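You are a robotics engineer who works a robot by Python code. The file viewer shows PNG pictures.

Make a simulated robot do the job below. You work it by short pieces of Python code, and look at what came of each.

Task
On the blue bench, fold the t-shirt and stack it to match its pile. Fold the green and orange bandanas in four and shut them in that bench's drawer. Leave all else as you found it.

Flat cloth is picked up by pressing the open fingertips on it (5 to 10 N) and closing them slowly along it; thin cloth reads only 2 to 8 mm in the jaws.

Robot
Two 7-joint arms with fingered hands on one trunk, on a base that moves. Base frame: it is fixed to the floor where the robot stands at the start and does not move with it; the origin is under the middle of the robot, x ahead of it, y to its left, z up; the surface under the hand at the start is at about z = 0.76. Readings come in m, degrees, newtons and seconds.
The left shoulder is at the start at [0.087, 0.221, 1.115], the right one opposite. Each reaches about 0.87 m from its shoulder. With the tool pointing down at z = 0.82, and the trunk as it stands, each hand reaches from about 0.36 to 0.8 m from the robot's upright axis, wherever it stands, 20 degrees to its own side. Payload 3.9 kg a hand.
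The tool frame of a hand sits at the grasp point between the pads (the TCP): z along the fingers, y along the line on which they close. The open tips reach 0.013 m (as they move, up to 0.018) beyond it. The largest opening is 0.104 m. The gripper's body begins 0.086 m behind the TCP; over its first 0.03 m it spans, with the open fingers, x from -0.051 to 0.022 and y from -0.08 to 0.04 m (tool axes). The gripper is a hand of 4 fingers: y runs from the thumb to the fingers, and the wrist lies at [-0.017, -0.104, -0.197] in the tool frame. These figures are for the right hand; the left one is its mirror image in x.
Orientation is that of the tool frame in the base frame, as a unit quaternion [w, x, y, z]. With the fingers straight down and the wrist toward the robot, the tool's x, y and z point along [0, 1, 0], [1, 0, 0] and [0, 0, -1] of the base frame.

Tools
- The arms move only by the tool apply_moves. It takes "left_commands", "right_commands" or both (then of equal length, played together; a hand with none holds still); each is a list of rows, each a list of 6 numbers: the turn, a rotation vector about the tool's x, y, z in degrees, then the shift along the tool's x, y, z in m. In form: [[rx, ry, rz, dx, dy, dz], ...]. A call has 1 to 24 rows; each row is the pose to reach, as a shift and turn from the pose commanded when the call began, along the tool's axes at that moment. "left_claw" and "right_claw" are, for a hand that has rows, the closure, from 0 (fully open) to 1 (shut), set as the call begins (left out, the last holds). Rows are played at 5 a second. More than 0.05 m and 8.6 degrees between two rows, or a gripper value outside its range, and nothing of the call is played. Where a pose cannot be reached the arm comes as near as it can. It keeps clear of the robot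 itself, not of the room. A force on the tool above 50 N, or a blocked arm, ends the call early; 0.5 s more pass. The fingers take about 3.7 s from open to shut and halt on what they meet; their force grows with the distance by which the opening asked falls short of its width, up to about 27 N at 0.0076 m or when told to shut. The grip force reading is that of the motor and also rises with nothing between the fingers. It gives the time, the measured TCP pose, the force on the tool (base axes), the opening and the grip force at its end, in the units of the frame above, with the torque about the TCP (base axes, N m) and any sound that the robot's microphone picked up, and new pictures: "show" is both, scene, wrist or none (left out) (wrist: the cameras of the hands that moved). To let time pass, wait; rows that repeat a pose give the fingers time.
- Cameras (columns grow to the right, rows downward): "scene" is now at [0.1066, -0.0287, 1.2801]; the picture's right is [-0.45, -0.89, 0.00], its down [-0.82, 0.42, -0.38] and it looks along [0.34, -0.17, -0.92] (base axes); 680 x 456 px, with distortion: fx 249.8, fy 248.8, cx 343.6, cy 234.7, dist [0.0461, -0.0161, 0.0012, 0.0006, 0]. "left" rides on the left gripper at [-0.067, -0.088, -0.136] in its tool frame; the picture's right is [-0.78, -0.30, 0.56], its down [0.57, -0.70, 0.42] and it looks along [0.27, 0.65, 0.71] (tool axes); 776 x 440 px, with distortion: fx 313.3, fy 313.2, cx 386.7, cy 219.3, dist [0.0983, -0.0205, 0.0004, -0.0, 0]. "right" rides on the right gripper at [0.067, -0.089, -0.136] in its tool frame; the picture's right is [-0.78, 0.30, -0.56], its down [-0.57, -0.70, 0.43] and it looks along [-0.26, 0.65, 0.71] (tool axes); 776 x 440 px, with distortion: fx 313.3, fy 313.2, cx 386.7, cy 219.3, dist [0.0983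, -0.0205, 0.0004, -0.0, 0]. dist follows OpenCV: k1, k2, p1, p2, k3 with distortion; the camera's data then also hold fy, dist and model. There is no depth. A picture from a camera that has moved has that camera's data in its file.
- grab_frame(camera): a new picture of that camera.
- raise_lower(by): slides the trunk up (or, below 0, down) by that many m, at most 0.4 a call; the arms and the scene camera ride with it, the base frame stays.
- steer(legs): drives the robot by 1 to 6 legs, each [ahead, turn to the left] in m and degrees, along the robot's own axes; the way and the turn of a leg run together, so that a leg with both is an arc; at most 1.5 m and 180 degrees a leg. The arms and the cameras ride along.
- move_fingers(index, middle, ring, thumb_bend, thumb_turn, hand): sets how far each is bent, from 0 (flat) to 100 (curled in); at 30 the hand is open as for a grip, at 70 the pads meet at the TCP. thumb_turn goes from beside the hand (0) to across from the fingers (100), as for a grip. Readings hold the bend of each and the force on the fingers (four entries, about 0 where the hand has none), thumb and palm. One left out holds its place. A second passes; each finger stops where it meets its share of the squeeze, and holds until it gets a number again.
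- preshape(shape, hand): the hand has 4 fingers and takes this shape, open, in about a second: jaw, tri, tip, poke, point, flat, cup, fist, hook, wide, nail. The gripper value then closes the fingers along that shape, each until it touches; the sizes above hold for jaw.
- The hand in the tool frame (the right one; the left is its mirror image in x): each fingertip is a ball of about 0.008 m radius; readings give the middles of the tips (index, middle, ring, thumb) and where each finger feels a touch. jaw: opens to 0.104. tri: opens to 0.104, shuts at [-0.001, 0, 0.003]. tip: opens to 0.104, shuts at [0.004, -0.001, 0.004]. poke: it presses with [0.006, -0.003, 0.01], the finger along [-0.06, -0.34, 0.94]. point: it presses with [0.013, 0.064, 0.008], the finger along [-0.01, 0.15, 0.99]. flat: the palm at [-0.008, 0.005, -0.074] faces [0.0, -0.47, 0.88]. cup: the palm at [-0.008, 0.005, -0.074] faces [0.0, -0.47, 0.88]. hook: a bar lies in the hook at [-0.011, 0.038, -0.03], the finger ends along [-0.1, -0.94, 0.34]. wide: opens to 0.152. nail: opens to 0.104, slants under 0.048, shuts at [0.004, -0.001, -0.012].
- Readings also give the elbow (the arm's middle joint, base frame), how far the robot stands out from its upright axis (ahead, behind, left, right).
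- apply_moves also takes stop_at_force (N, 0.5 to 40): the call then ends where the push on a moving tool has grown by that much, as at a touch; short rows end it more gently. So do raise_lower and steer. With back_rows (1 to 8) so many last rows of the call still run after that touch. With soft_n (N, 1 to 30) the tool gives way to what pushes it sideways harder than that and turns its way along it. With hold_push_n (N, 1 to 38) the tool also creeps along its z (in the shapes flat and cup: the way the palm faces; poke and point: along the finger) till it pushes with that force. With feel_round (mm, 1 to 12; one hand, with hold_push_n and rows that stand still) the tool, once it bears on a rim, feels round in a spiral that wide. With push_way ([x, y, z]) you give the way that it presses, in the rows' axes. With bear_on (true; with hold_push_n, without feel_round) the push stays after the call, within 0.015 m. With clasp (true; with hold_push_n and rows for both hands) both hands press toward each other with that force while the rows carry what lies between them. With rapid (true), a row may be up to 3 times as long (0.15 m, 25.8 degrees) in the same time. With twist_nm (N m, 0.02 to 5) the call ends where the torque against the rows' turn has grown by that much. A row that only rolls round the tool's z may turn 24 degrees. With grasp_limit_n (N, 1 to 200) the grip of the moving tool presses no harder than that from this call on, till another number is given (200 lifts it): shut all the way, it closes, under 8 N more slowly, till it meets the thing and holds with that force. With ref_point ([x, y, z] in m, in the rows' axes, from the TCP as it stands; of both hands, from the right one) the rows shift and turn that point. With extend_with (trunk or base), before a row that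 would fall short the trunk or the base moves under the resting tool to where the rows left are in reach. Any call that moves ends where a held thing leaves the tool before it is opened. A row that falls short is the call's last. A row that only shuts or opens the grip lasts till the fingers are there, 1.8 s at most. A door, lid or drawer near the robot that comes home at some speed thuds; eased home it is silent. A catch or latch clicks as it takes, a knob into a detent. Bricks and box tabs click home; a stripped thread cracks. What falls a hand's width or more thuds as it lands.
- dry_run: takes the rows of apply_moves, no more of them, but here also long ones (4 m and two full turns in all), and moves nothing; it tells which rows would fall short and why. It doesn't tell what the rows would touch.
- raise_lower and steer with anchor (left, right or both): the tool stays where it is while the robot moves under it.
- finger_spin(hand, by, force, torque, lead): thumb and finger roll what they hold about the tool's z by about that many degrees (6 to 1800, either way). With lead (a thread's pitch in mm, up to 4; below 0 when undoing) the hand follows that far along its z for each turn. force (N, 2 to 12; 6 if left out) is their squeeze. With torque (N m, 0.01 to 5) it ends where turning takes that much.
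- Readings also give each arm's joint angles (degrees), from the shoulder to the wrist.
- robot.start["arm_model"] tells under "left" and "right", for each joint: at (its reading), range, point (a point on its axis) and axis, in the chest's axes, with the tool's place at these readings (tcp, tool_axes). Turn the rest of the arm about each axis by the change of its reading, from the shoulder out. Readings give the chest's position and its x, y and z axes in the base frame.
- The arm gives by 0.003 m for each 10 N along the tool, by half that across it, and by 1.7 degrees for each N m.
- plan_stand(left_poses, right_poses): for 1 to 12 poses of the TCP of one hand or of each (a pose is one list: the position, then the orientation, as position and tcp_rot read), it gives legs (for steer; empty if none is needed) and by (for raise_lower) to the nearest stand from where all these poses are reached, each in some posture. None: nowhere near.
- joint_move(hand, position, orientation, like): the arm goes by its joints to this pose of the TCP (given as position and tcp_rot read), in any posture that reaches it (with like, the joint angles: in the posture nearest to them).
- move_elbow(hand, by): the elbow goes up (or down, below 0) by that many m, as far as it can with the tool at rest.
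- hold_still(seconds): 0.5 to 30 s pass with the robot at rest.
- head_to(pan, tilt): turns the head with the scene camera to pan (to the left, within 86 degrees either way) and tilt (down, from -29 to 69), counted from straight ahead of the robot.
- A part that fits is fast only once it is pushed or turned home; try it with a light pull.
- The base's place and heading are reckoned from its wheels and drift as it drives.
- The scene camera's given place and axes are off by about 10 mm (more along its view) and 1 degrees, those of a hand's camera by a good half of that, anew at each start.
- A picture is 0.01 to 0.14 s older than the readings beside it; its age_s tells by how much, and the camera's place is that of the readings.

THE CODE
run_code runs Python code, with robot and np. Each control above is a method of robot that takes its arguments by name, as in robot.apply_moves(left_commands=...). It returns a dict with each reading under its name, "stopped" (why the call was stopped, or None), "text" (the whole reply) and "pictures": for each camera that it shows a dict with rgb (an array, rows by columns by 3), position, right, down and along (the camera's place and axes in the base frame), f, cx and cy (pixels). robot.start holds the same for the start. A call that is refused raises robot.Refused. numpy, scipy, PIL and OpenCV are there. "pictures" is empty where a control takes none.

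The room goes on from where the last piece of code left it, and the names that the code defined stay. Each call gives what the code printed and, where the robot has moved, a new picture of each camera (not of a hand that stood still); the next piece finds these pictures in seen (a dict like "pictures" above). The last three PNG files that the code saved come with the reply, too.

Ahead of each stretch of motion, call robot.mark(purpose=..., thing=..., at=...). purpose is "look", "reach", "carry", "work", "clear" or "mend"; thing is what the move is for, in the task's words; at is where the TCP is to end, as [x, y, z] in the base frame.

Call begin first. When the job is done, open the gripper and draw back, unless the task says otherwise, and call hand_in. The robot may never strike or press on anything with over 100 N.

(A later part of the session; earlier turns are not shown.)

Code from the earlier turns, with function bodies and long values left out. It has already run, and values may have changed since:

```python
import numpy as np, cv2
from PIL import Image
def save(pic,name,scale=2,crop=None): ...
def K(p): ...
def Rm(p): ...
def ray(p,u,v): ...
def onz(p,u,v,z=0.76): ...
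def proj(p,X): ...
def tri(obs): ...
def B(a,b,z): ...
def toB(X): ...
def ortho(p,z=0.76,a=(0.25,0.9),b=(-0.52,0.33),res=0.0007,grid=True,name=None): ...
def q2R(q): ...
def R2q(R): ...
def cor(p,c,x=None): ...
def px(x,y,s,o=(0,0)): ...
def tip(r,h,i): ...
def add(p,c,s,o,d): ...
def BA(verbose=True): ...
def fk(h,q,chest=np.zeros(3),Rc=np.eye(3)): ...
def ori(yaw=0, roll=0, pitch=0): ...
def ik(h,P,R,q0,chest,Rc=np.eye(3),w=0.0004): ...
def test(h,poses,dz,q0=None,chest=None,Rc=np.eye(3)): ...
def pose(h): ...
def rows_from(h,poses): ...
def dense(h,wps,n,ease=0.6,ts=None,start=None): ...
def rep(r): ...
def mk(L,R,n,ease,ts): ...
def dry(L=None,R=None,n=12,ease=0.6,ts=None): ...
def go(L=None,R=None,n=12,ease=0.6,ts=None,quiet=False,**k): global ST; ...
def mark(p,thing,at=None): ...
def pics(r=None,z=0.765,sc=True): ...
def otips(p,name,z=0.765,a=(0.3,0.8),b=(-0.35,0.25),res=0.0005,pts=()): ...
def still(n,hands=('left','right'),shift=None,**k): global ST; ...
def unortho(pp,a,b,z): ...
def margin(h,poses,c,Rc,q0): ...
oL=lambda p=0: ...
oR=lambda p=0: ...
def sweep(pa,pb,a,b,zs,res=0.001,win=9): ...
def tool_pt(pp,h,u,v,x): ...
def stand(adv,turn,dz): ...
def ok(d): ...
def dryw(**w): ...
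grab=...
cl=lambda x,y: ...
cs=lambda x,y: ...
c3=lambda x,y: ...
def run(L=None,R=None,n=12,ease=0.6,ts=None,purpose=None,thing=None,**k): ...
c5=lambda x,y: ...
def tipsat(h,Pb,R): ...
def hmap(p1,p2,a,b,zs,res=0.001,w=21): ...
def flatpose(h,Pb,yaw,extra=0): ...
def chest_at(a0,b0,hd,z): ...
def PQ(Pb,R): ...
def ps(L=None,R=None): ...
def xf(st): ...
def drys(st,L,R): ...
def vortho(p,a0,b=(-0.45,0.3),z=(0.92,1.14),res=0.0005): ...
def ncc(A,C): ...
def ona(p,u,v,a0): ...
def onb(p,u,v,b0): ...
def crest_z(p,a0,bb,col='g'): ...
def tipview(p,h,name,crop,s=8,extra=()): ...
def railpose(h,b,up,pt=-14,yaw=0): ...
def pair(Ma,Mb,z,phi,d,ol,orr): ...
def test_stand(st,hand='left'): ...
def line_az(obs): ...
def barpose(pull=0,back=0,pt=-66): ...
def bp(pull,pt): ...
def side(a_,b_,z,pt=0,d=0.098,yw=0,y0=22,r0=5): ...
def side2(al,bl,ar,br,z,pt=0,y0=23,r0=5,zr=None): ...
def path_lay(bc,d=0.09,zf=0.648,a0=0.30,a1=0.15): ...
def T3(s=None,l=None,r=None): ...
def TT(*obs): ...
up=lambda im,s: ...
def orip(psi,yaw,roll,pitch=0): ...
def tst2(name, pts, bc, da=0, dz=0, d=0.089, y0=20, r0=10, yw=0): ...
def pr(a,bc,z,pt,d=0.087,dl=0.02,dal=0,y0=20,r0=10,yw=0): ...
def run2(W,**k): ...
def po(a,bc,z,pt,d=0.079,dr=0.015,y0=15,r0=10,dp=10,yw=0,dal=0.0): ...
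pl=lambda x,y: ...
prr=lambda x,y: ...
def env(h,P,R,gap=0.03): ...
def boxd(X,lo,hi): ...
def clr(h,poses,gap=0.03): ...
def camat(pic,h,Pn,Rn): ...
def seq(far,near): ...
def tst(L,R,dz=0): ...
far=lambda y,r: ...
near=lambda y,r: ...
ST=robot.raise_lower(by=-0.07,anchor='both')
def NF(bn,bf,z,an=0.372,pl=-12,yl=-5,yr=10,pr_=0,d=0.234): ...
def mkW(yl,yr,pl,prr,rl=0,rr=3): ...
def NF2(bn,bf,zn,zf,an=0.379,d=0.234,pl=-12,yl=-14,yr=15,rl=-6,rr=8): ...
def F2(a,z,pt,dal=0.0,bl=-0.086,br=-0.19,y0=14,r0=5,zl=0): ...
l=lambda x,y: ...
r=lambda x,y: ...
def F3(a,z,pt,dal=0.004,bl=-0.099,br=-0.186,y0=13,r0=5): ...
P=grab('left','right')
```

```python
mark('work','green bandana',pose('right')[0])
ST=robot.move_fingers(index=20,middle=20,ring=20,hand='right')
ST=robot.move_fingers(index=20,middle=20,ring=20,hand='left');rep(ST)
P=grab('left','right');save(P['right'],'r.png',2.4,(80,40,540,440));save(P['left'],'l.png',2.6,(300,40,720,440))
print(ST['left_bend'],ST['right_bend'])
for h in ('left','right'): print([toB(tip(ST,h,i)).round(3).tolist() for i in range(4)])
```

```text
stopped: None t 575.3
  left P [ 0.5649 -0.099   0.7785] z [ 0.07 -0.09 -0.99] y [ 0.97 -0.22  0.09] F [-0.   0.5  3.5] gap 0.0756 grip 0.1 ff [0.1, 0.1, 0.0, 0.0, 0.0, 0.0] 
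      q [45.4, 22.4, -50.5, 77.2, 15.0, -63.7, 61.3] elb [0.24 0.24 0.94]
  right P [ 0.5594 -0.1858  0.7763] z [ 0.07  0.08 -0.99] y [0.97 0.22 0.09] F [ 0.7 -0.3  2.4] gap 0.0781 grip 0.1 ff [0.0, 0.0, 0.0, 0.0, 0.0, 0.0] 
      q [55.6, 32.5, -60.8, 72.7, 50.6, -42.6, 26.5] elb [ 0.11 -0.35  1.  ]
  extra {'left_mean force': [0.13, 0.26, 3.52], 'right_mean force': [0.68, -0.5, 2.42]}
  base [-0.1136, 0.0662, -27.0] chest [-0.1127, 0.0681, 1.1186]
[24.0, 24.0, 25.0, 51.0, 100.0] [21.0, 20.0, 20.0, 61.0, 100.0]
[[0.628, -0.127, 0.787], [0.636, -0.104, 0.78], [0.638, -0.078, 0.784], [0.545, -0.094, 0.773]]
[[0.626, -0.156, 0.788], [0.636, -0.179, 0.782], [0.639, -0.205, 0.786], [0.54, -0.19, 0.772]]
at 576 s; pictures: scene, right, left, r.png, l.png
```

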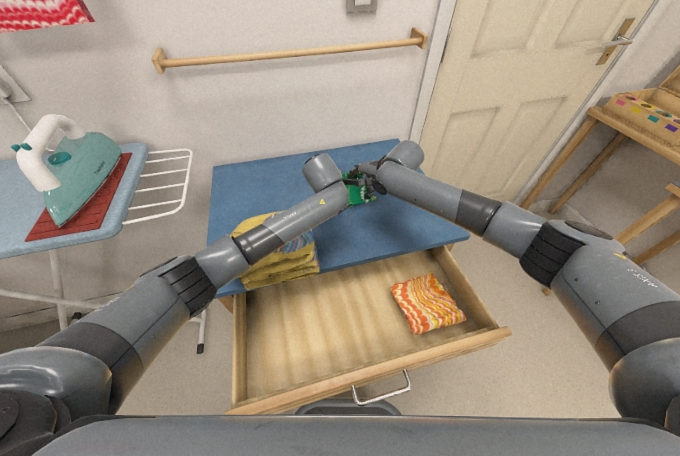

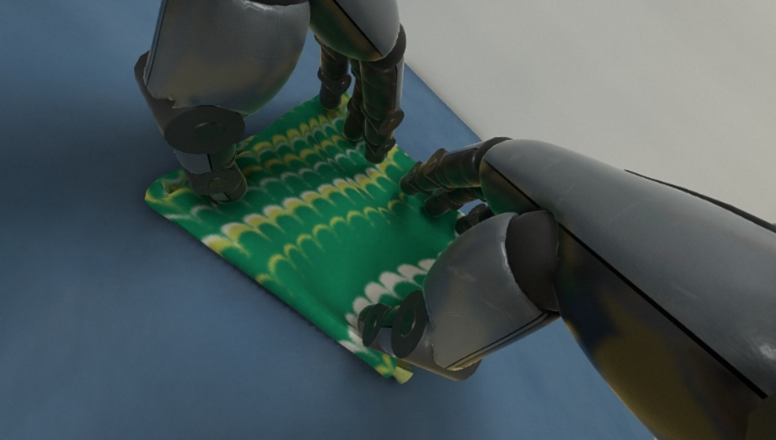

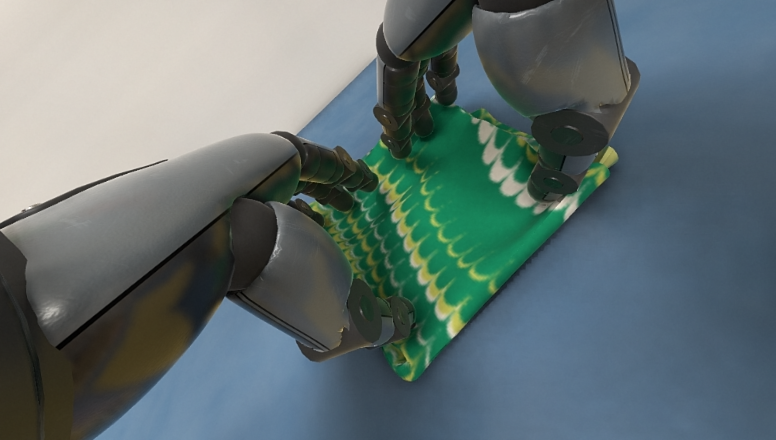

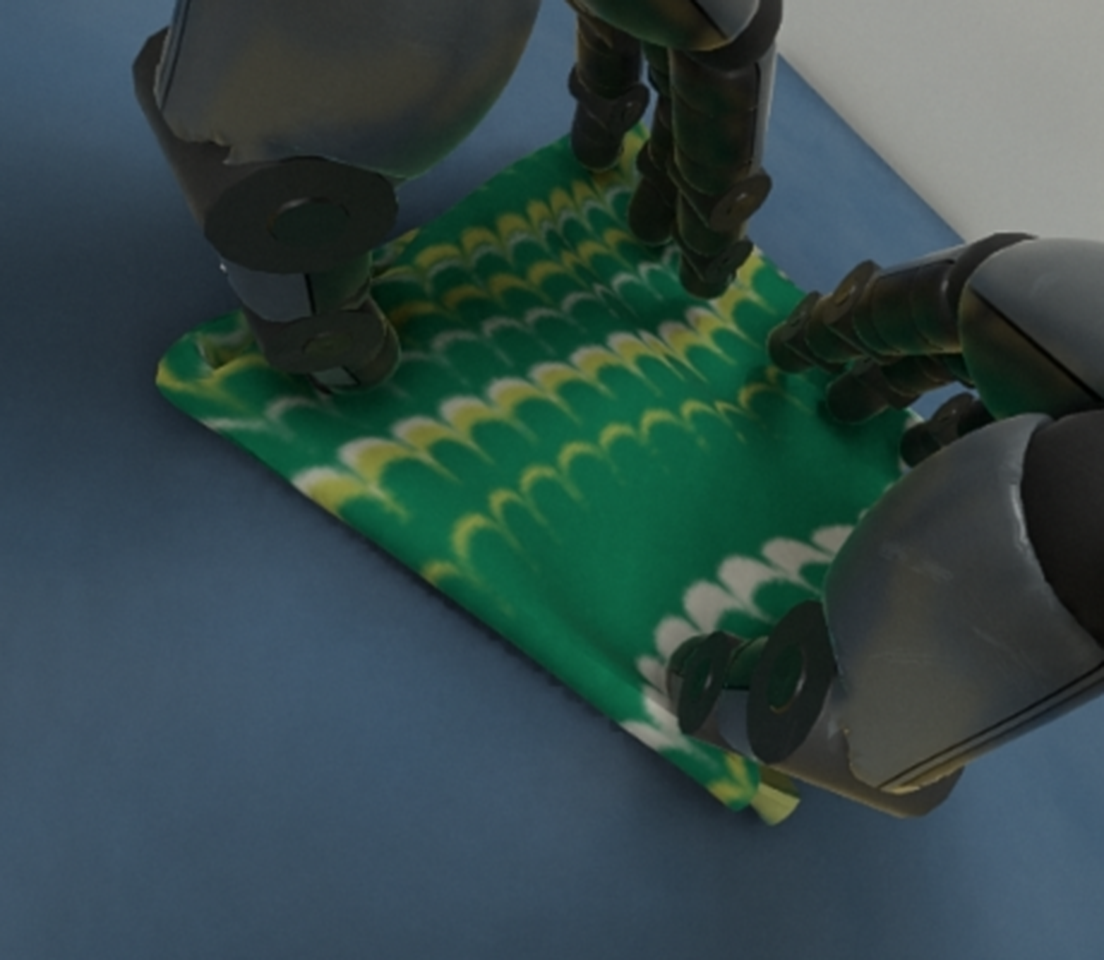

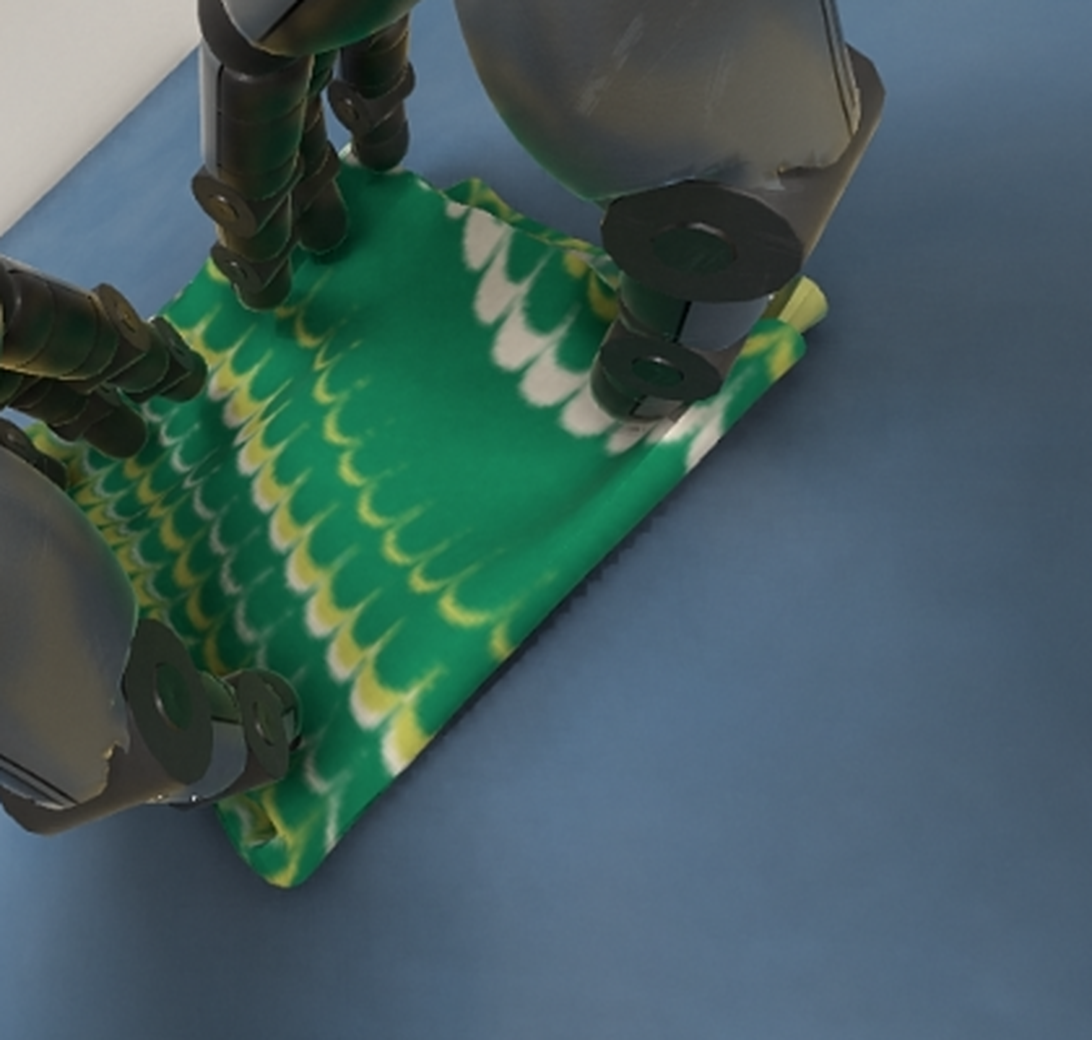

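```python
run2([F3(0.56,0.805,-4.5),F3(0.545,0.825,-3)],n=5,purpose='clear',thing='green bandana')
run2([F3(0.524,0.815,0,dal=-0.006),F3(0.522,0.80,0,dal=-0.008)],n=9,purpose='reach',thing='green bandana',left_claw=0.68,right_claw=0.68)
P=grab('scene','left','right');save(P['right'],'r.png',2.4,(80,40,540,440));save(P['left'],'l.png',2.6,(300,40,720,440))
otips(P['right'],'a.png',0.772,(0.45,0.7),(-0.26,-0.02),0.0004);otips(P['left'],'b.png',0.772,(0.45,0.7),(-0.26,-0.02),0.0004)
Image.fromarray(np.hstack([np.array(Image.open(f)) for f in ('a.png','b.png')])).save('o.png')
save(P['right'],'r.png',2.4,(80,40,540,440));save(P['left'],'l.png',2.6,(300,40,720,440))
```

```text
stopped: stopped in row 3 (left hand): the held thing left the tool; the commanded pose is now the measured one t 576.7
  left P [ 0.5626 -0.0987  0.8054] z [ 0.08 -0.09 -0.99] y [ 0.97 -0.22  0.1 ] F [ 0.3  0.4 -0.3] gap 0.0798 grip 0.1 ff [0.1, 0.0, 0.1, 0.0, 0.0, 0.0] 
      q [46.0, 23.5, -48.9, 81.1, 15.7, -67.3, 60.5] elb [0.25 0.24 0.95]
  right P [ 0.5604 -0.1859  0.8053] z [ 0.07  0.08 -0.99] y [0.97 0.22 0.09] F [ 0.2  0.1 -0.2] gap 0.0801 grip 0.0 ff [0.1, 0.0, 0.0, 0.0, 0.0, 0.0] 
      q [57.0, 34.3, -59.2, 75.9, 51.7, -45.9, 27.0] elb [ 0.11 -0.35  1.01]
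  extra {"left joints allow a turn about the tool's z of": [100.0, -10.0], "right joints allow a turn about the tool's z of": [10.0, -50.0], 'stopped in row 3 (left hand)': 'the held thing left the tool; the commanded pose is now the measured one'}
  base [-0.1136, 0.0662, -27.0] chest [-0.1119, 0.0681, 1.1187]
stopped: None t 578.9
  left P [ 0.5142 -0.0988  0.8001] z [ 0.   -0.09 -1.  ] y [ 0.97 -0.22  0.02] F [ 0.2  0.2 -0.2] gap 0.0333 grip 0.0 ff [0.0, 0.0, 0.0, 0.1, 0.0, 0.0] 
      q [41.8, 23.9, -48.1, 89.7, 16.6, -74.3, 61.6] elb [0.23 0.25 0.93]
  right P [ 0.5224 -0.1861  0.8003] z [ 0.    0.09 -1.  ] y [0.97 0.22 0.02] F [ 0.2 -0.2  0.1] gap 0.0325 grip 0.1 ff [0.0, 0.1, 0.0, 0.0, 0.0, 0.0] 
      q [53.7, 38.6, -58.3, 84.4, 52.4, -50.6, 29.4] elb [ 0.1  -0.37  1.01]
  extra {"left joints allow a turn about the tool's z of": [120.0, -10.0], "right joints allow a turn about the tool's z of": [10.0, -60.0]}
  base [-0.1136, 0.0662, -27.0] chest [-0.1118, 0.068, 1.1187]
at 579 s; pictures: scene, right, left, o.png, r.png, l.png
```

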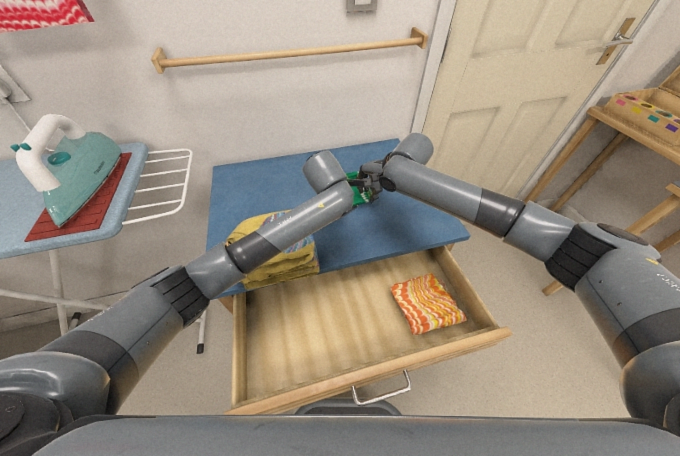

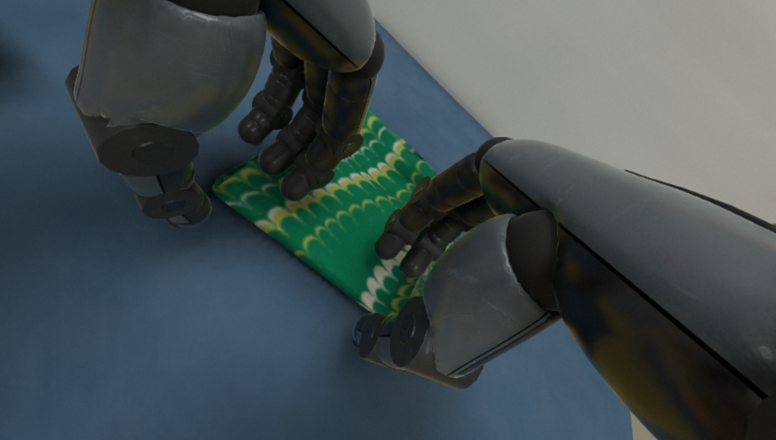

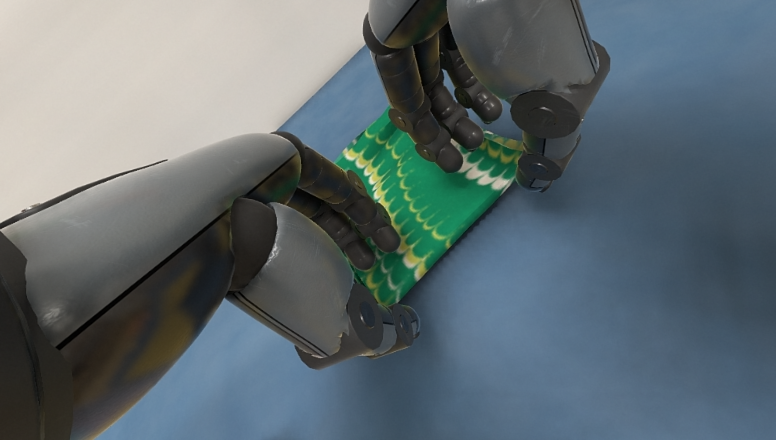

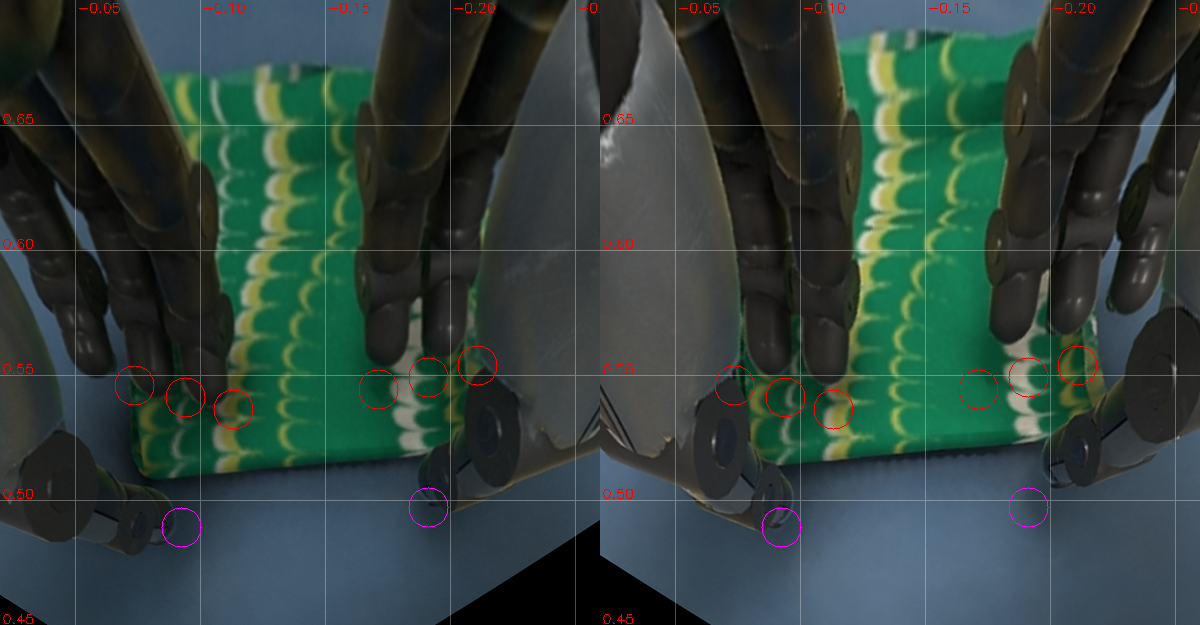

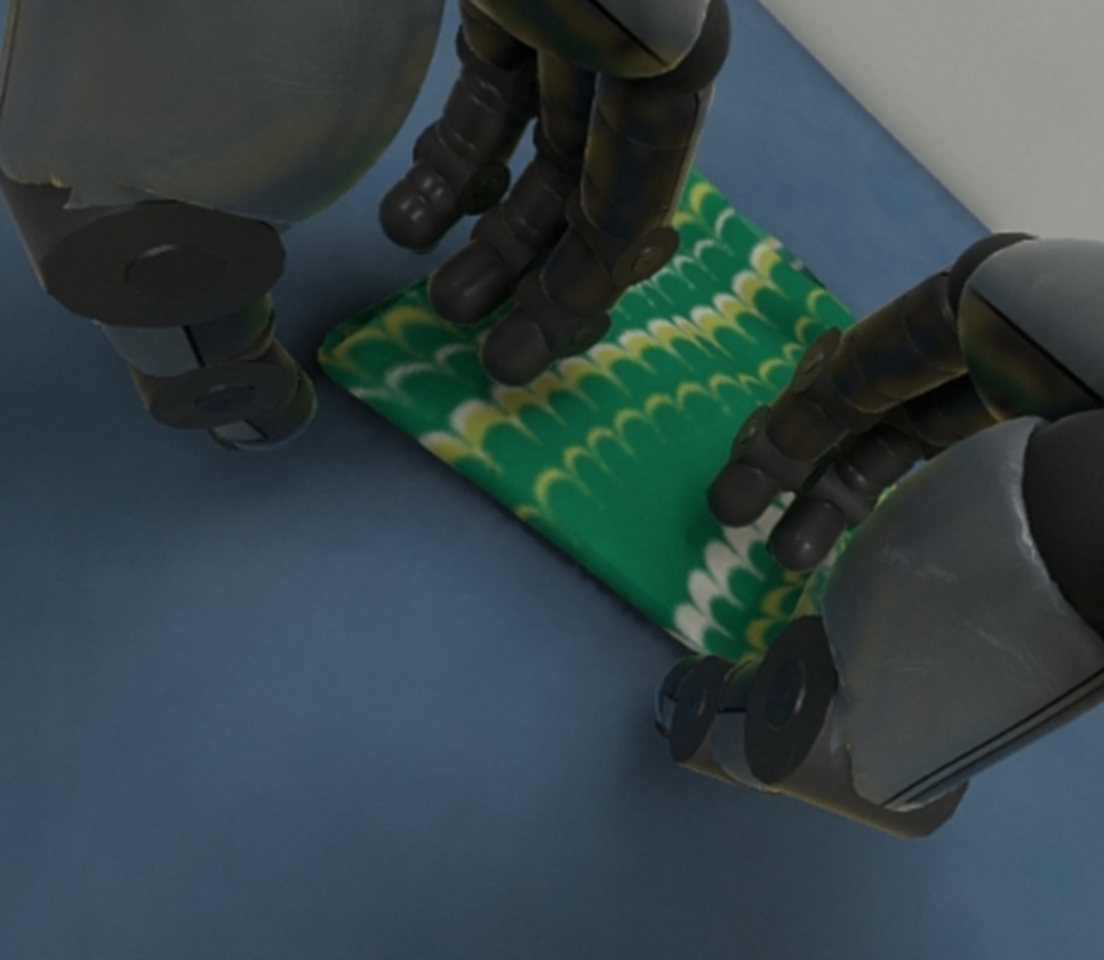

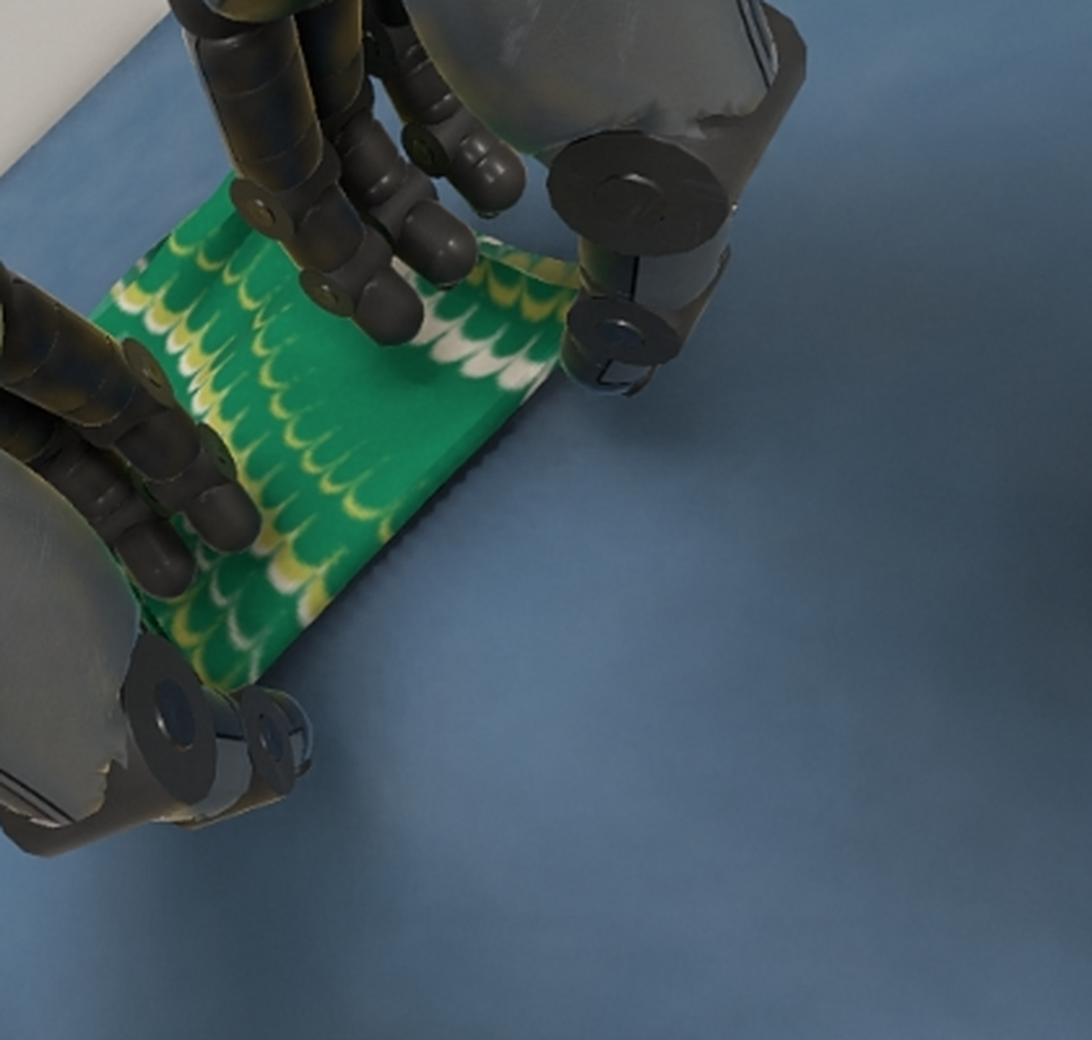

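```python
run2([F3(0.529,0.783,0,dal=-0.007,r0=4)],n=4,purpose='reach',thing='green bandana')
mark('carry','green bandana',B(0.529,-0.186,0.775))
still(4,shift={'left':B(0,0,-0.004),'right':B(0,0,-0.004)},_m=2,hold_push_n=5)
still(7,hold_push_n=5,left_claw=1.0,right_claw=1.0)
run2([F3(0.517,0.795,-8,dal=-0.006,r0=5)],n=5,purpose='carry',thing='green bandana')
P=grab('scene','left','right');save(P['scene'],'s.png',7,(300,150,450,270));save(P['right'],'r.png',2.4,(80,40,540,440));save(P['left'],'l.png',2.6,(300,40,720,440))
```

```text
stopped: None t 580.3
  left P [ 0.5216 -0.0995  0.7828] z [ 0.01 -0.07 -1.  ] y [ 0.97 -0.23  0.02] F [-1.   1.2 -0.3] gap 0.0333 grip 0.1 ff [0.1, 0.0, 0.0, 0.1, 0.0, 0.0] 
      q [42.0, 23.1, -49.2, 86.2, 16.1, -71.4, 60.8] elb [0.23 0.25 0.93]
  right P [ 0.5281 -0.1866  0.783 ] z [-0.    0.07 -1.  ] y [0.97 0.23 0.01] F [ 0.9 -0.7  0.3] gap 0.0325 grip 0.1 ff [0.0, 0.0, 0.0, 0.0, 0.1, 0.1] 
      q [54.1, 36.4, -59.6, 80.7, 51.4, -49.7, 28.2] elb [ 0.1  -0.36  1.  ]
  extra {"left joints allow a turn about the tool's z of": [110.0, -10.0], "right joints allow a turn about the tool's z of": [10.0, -60.0]}
  base [-0.1136, 0.0662, -27.0] chest [-0.1119, 0.068, 1.1187]
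stopped: None t 581.5
  left P [ 0.5221 -0.0995  0.7764] z [ 0.01 -0.08 -1.  ] y [ 0.97 -0.23  0.03] F [-0.4  2.8  3.9] gap 0.0339 grip 0.0 ff [0.0, 0.1, 0.0, 0.1, 0.1, 0.0] 
      q [41.5, 22.8, -49.4, 85.3, 15.4, -70.2, 61.1] elb [0.23 0.25 0.93]
  right P [ 0.5279 -0.1855  0.7747] z [-0.01  0.07 -1.  ] y [0.97 0.23 0.01] F [ 1.2 -2.6  2.6] gap 0.033 grip 0.1 ff [0.0, 0.0, 0.0, 0.2, 0.1, 0.0] 
      q [53.7, 35.6, -59.9, 79.5, 51.5, -48.6, 27.6] elb [ 0.1  -0.36  1.  ]
  extra {'left_mean force': [0.44, 2.74, 4.35], 'right_mean force': [0.63, -2.55, 1.82], "left joints allow a turn about the tool's z of": [110.0, -10.0], "right joints allow a turn about the tool's z of": [10.0, -60.0]}
  base [-0.1136, 0.0662, -27.0] chest [-0.1125, 0.0683, 1.1187]
stopped: None t 585.1
  left P [ 0.5207 -0.1012  0.7763] z [ 0.01 -0.09 -1.  ] y [ 0.97 -0.24  0.03] F [-1.6  0.6  5.2] gap 0.0 grip 27.0 ff [0.0, 0.0, 0.0, 0.0, 0.0, 0.0] 
      q [41.4, 22.8, -49.3, 85.3, 15.7, -69.7, 61.0] elb [0.23 0.25 0.93]
  right P [ 0.5271 -0.1842  0.7757] z [-0.    0.08 -1.  ] y [0.97 0.23 0.02] F [ 0.5 -0.8  4.7] gap 0.0 grip 26.7 ff [0.0, 0.1, 0.1, 0.0, 0.1, 0.0] 
      q [53.6, 35.7, -59.8, 79.6, 51.7, -48.5, 27.5] elb [ 0.1  -0.36  1.  ]
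  extra {'left_mean force': [-1.08, 0.59, 4.71], 'right_mean force': [0.23, -0.6, 4.86], "left joints allow a turn about the tool's z of": [100.0, -10.0], "right joints allow a turn about the tool's z of": [10.0, -60.0]}
  base [-0.1136, 0.0662, -27.0] chest [-0.1133, 0.0686, 1.1186]
stopped: None t 586.6
  left P [ 0.5122 -0.0974  0.7913] z [ 0.13 -0.07 -0.99] y [ 0.96 -0.22  0.15] F [-0.5  1.7 -0.9] gap 0.0 grip 21.0 ff [0.0, 0.0, 0.0, 0.1, 0.0, 0.0] 
      q [38.6, 24.5, -51.3, 91.4, 6.0, -70.9, 65.4] elb [0.22 0.26 0.92]
  right P [ 0.5184 -0.187   0.7906] z [ 0.13  0.08 -0.99] y [0.96 0.22 0.15] F [ 1.1 -1.3  0.7] gap 0.0 grip 26.7 ff [0.0, 0.0, 0.0, 0.0, 0.1, 0.1] 
      q [47.6, 40.1, -57.8, 89.2, 39.6, -44.5, 34.8] elb [ 0.07 -0.38  0.98]
  extra {"left joints allow a turn about the tool's z of": [130.0, -10.0], "right joints allow a turn about the tool's z of": [10.0, -80.0]}
  base [-0.1136, 0.0662, -27.0] chest [-0.1119, 0.068, 1.1188]
at 587 s; pictures: scene, right, left, s.png, r.png, l.png
```

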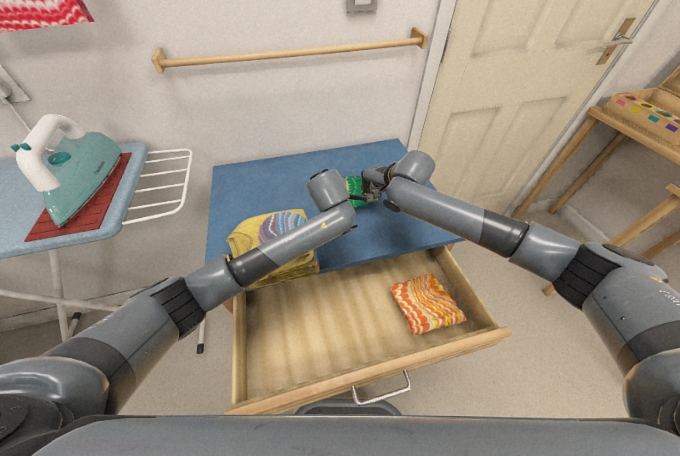

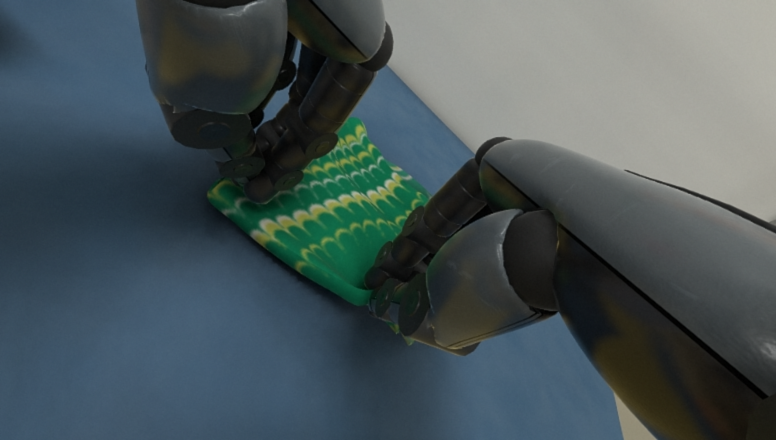

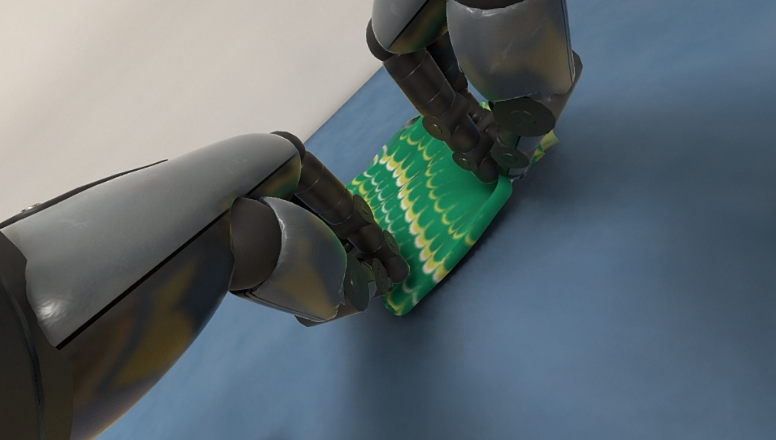

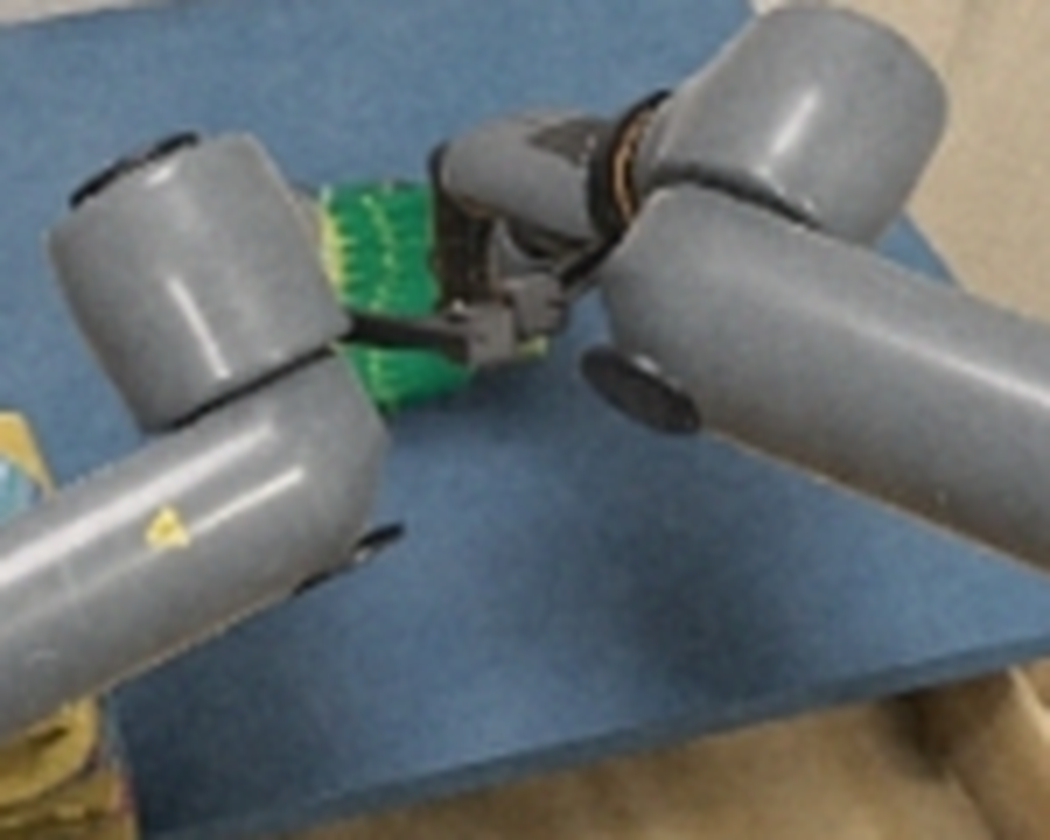

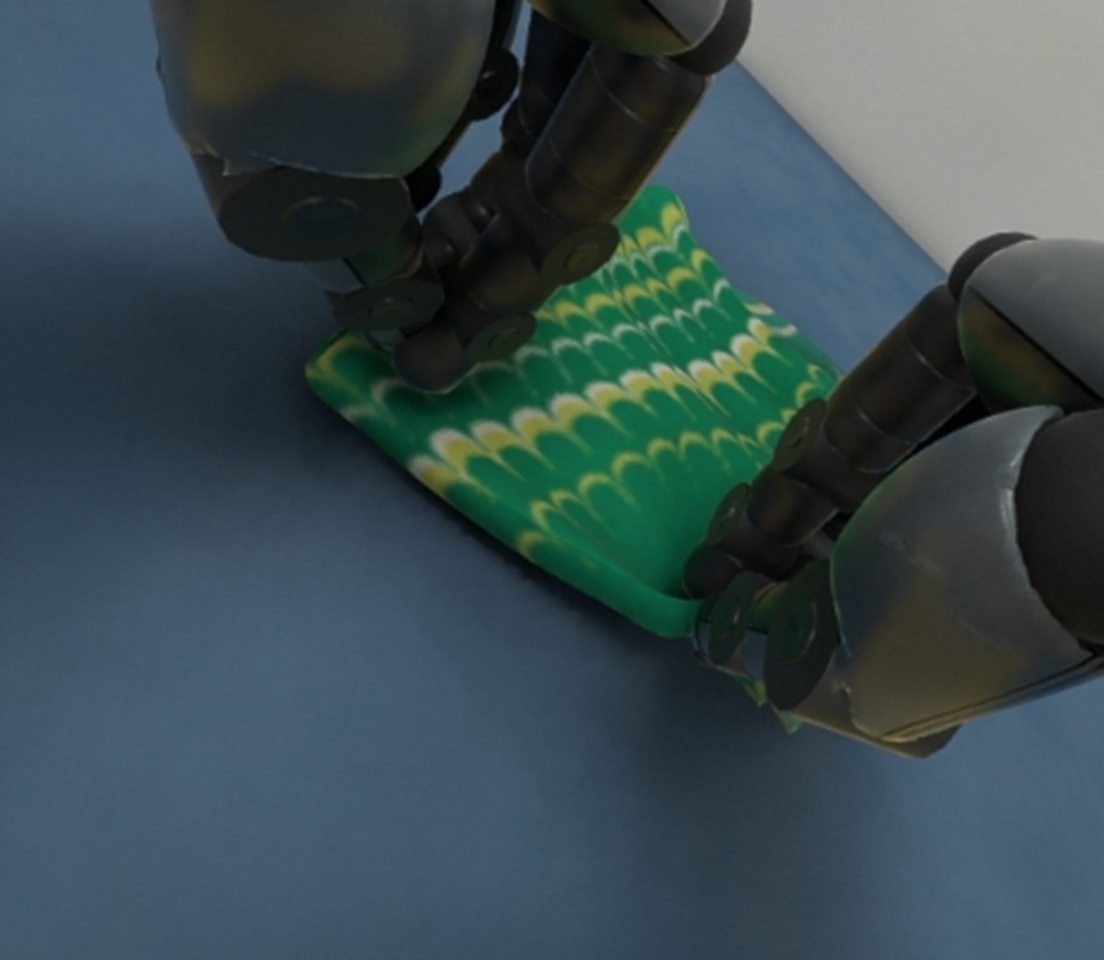

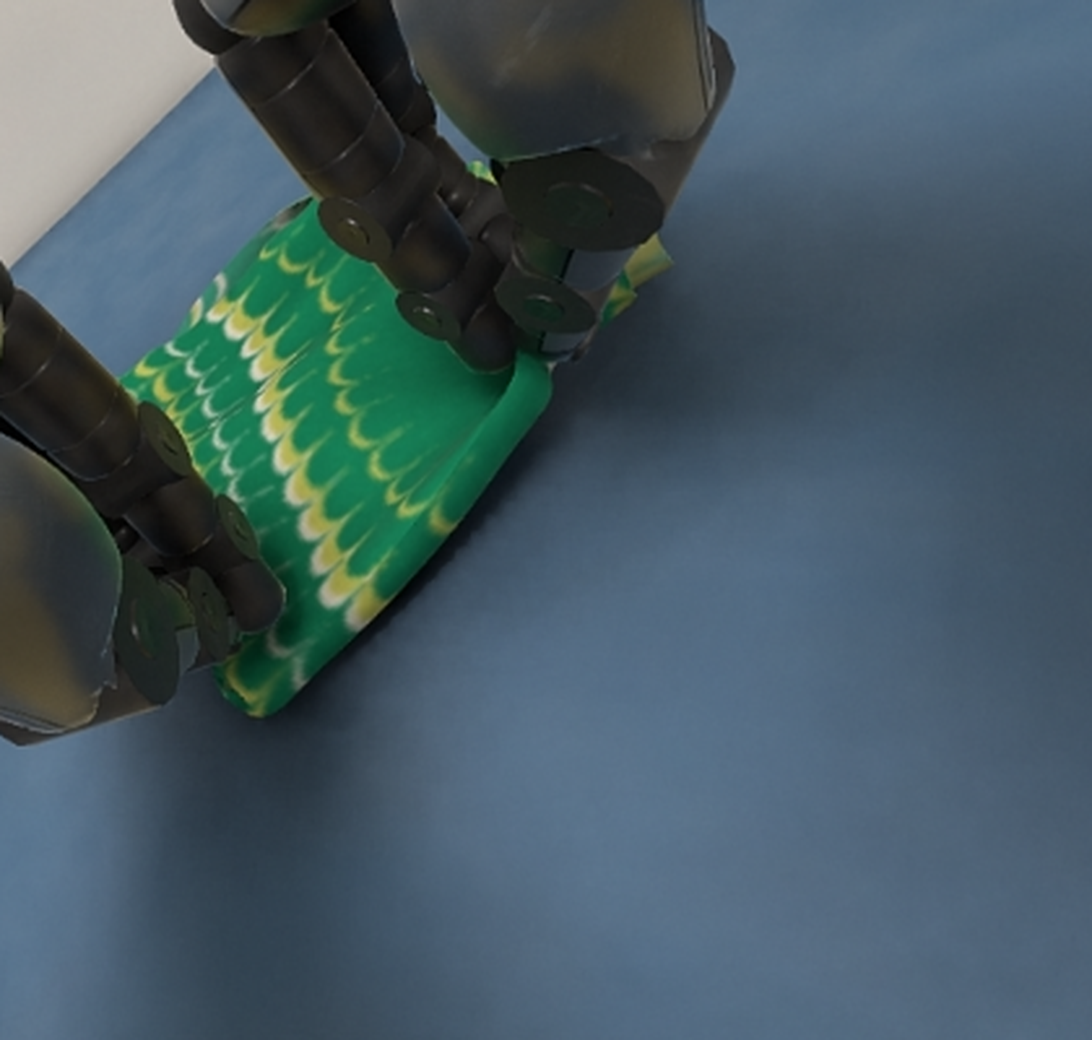

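```python
run([(B(0.514,-0.097,0.803),ori(-18,-7,-3)),(B(0.516,-0.098,0.795),ori(-19,-6,0))],[(B(0.518,-0.187,0.792),ori(17,8,-8)),(B(0.518,-0.187,0.79),ori(18,9,-8))],n=8,purpose='mend',thing='green bandana',left_claw=0.55)
P=grab('scene','left','right')
otips(P['right'],'a.png',0.772,(0.45,0.7),(-0.26,-0.02),0.0004);otips(P['left'],'b.png',0.772,(0.45,0.7),(-0.26,-0.02),0.0004)
Image.fromarray(np.hstack([np.array(Image.open(f)) for f in ('a.png','b.png')])).save('o.png')
save(P['right'],'r.png',2.4,(80,40,540,440));save(P['left'],'l.png',2.6,(300,40,720,440))
```

```text
stopped: None t 588.6
  left P [ 0.5161 -0.0984  0.7954] z [-0.01 -0.1  -0.99] y [ 0.95 -0.31  0.03] F [ 0.1  0.  -0.5] gap 0.047 grip 0.0 ff [0.0, 0.0, 0.1, 0.0, 0.0, 0.0] 
      q [41.1, 25.3, -47.5, 89.9, 19.7, -69.9, 56.1] elb [0.23 0.26 0.93]
  right P [ 0.5182 -0.1873  0.79  ] z [ 0.14  0.16 -0.98] y [0.94 0.3  0.19] F [ 0.5 -0.1  0.6] gap 0.0 grip 26.9 ff [0.0, 0.1, 0.0, 0.1, 0.1, 0.0] 
      q [47.9, 42.1, -57.6, 88.4, 49.8, -38.1, 25.4] elb [ 0.07 -0.39  0.99]
  extra {"left joints allow a turn about the tool's z of": [110.0, -40.0], "right joints allow a turn about the tool's z of": [40.0, -70.0]}
  base [-0.1136, 0.0662, -27.0] chest [-0.112, 0.0679, 1.1188]
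at 589 s; pictures: scene, right, left, o.png, r.png, l.png
```

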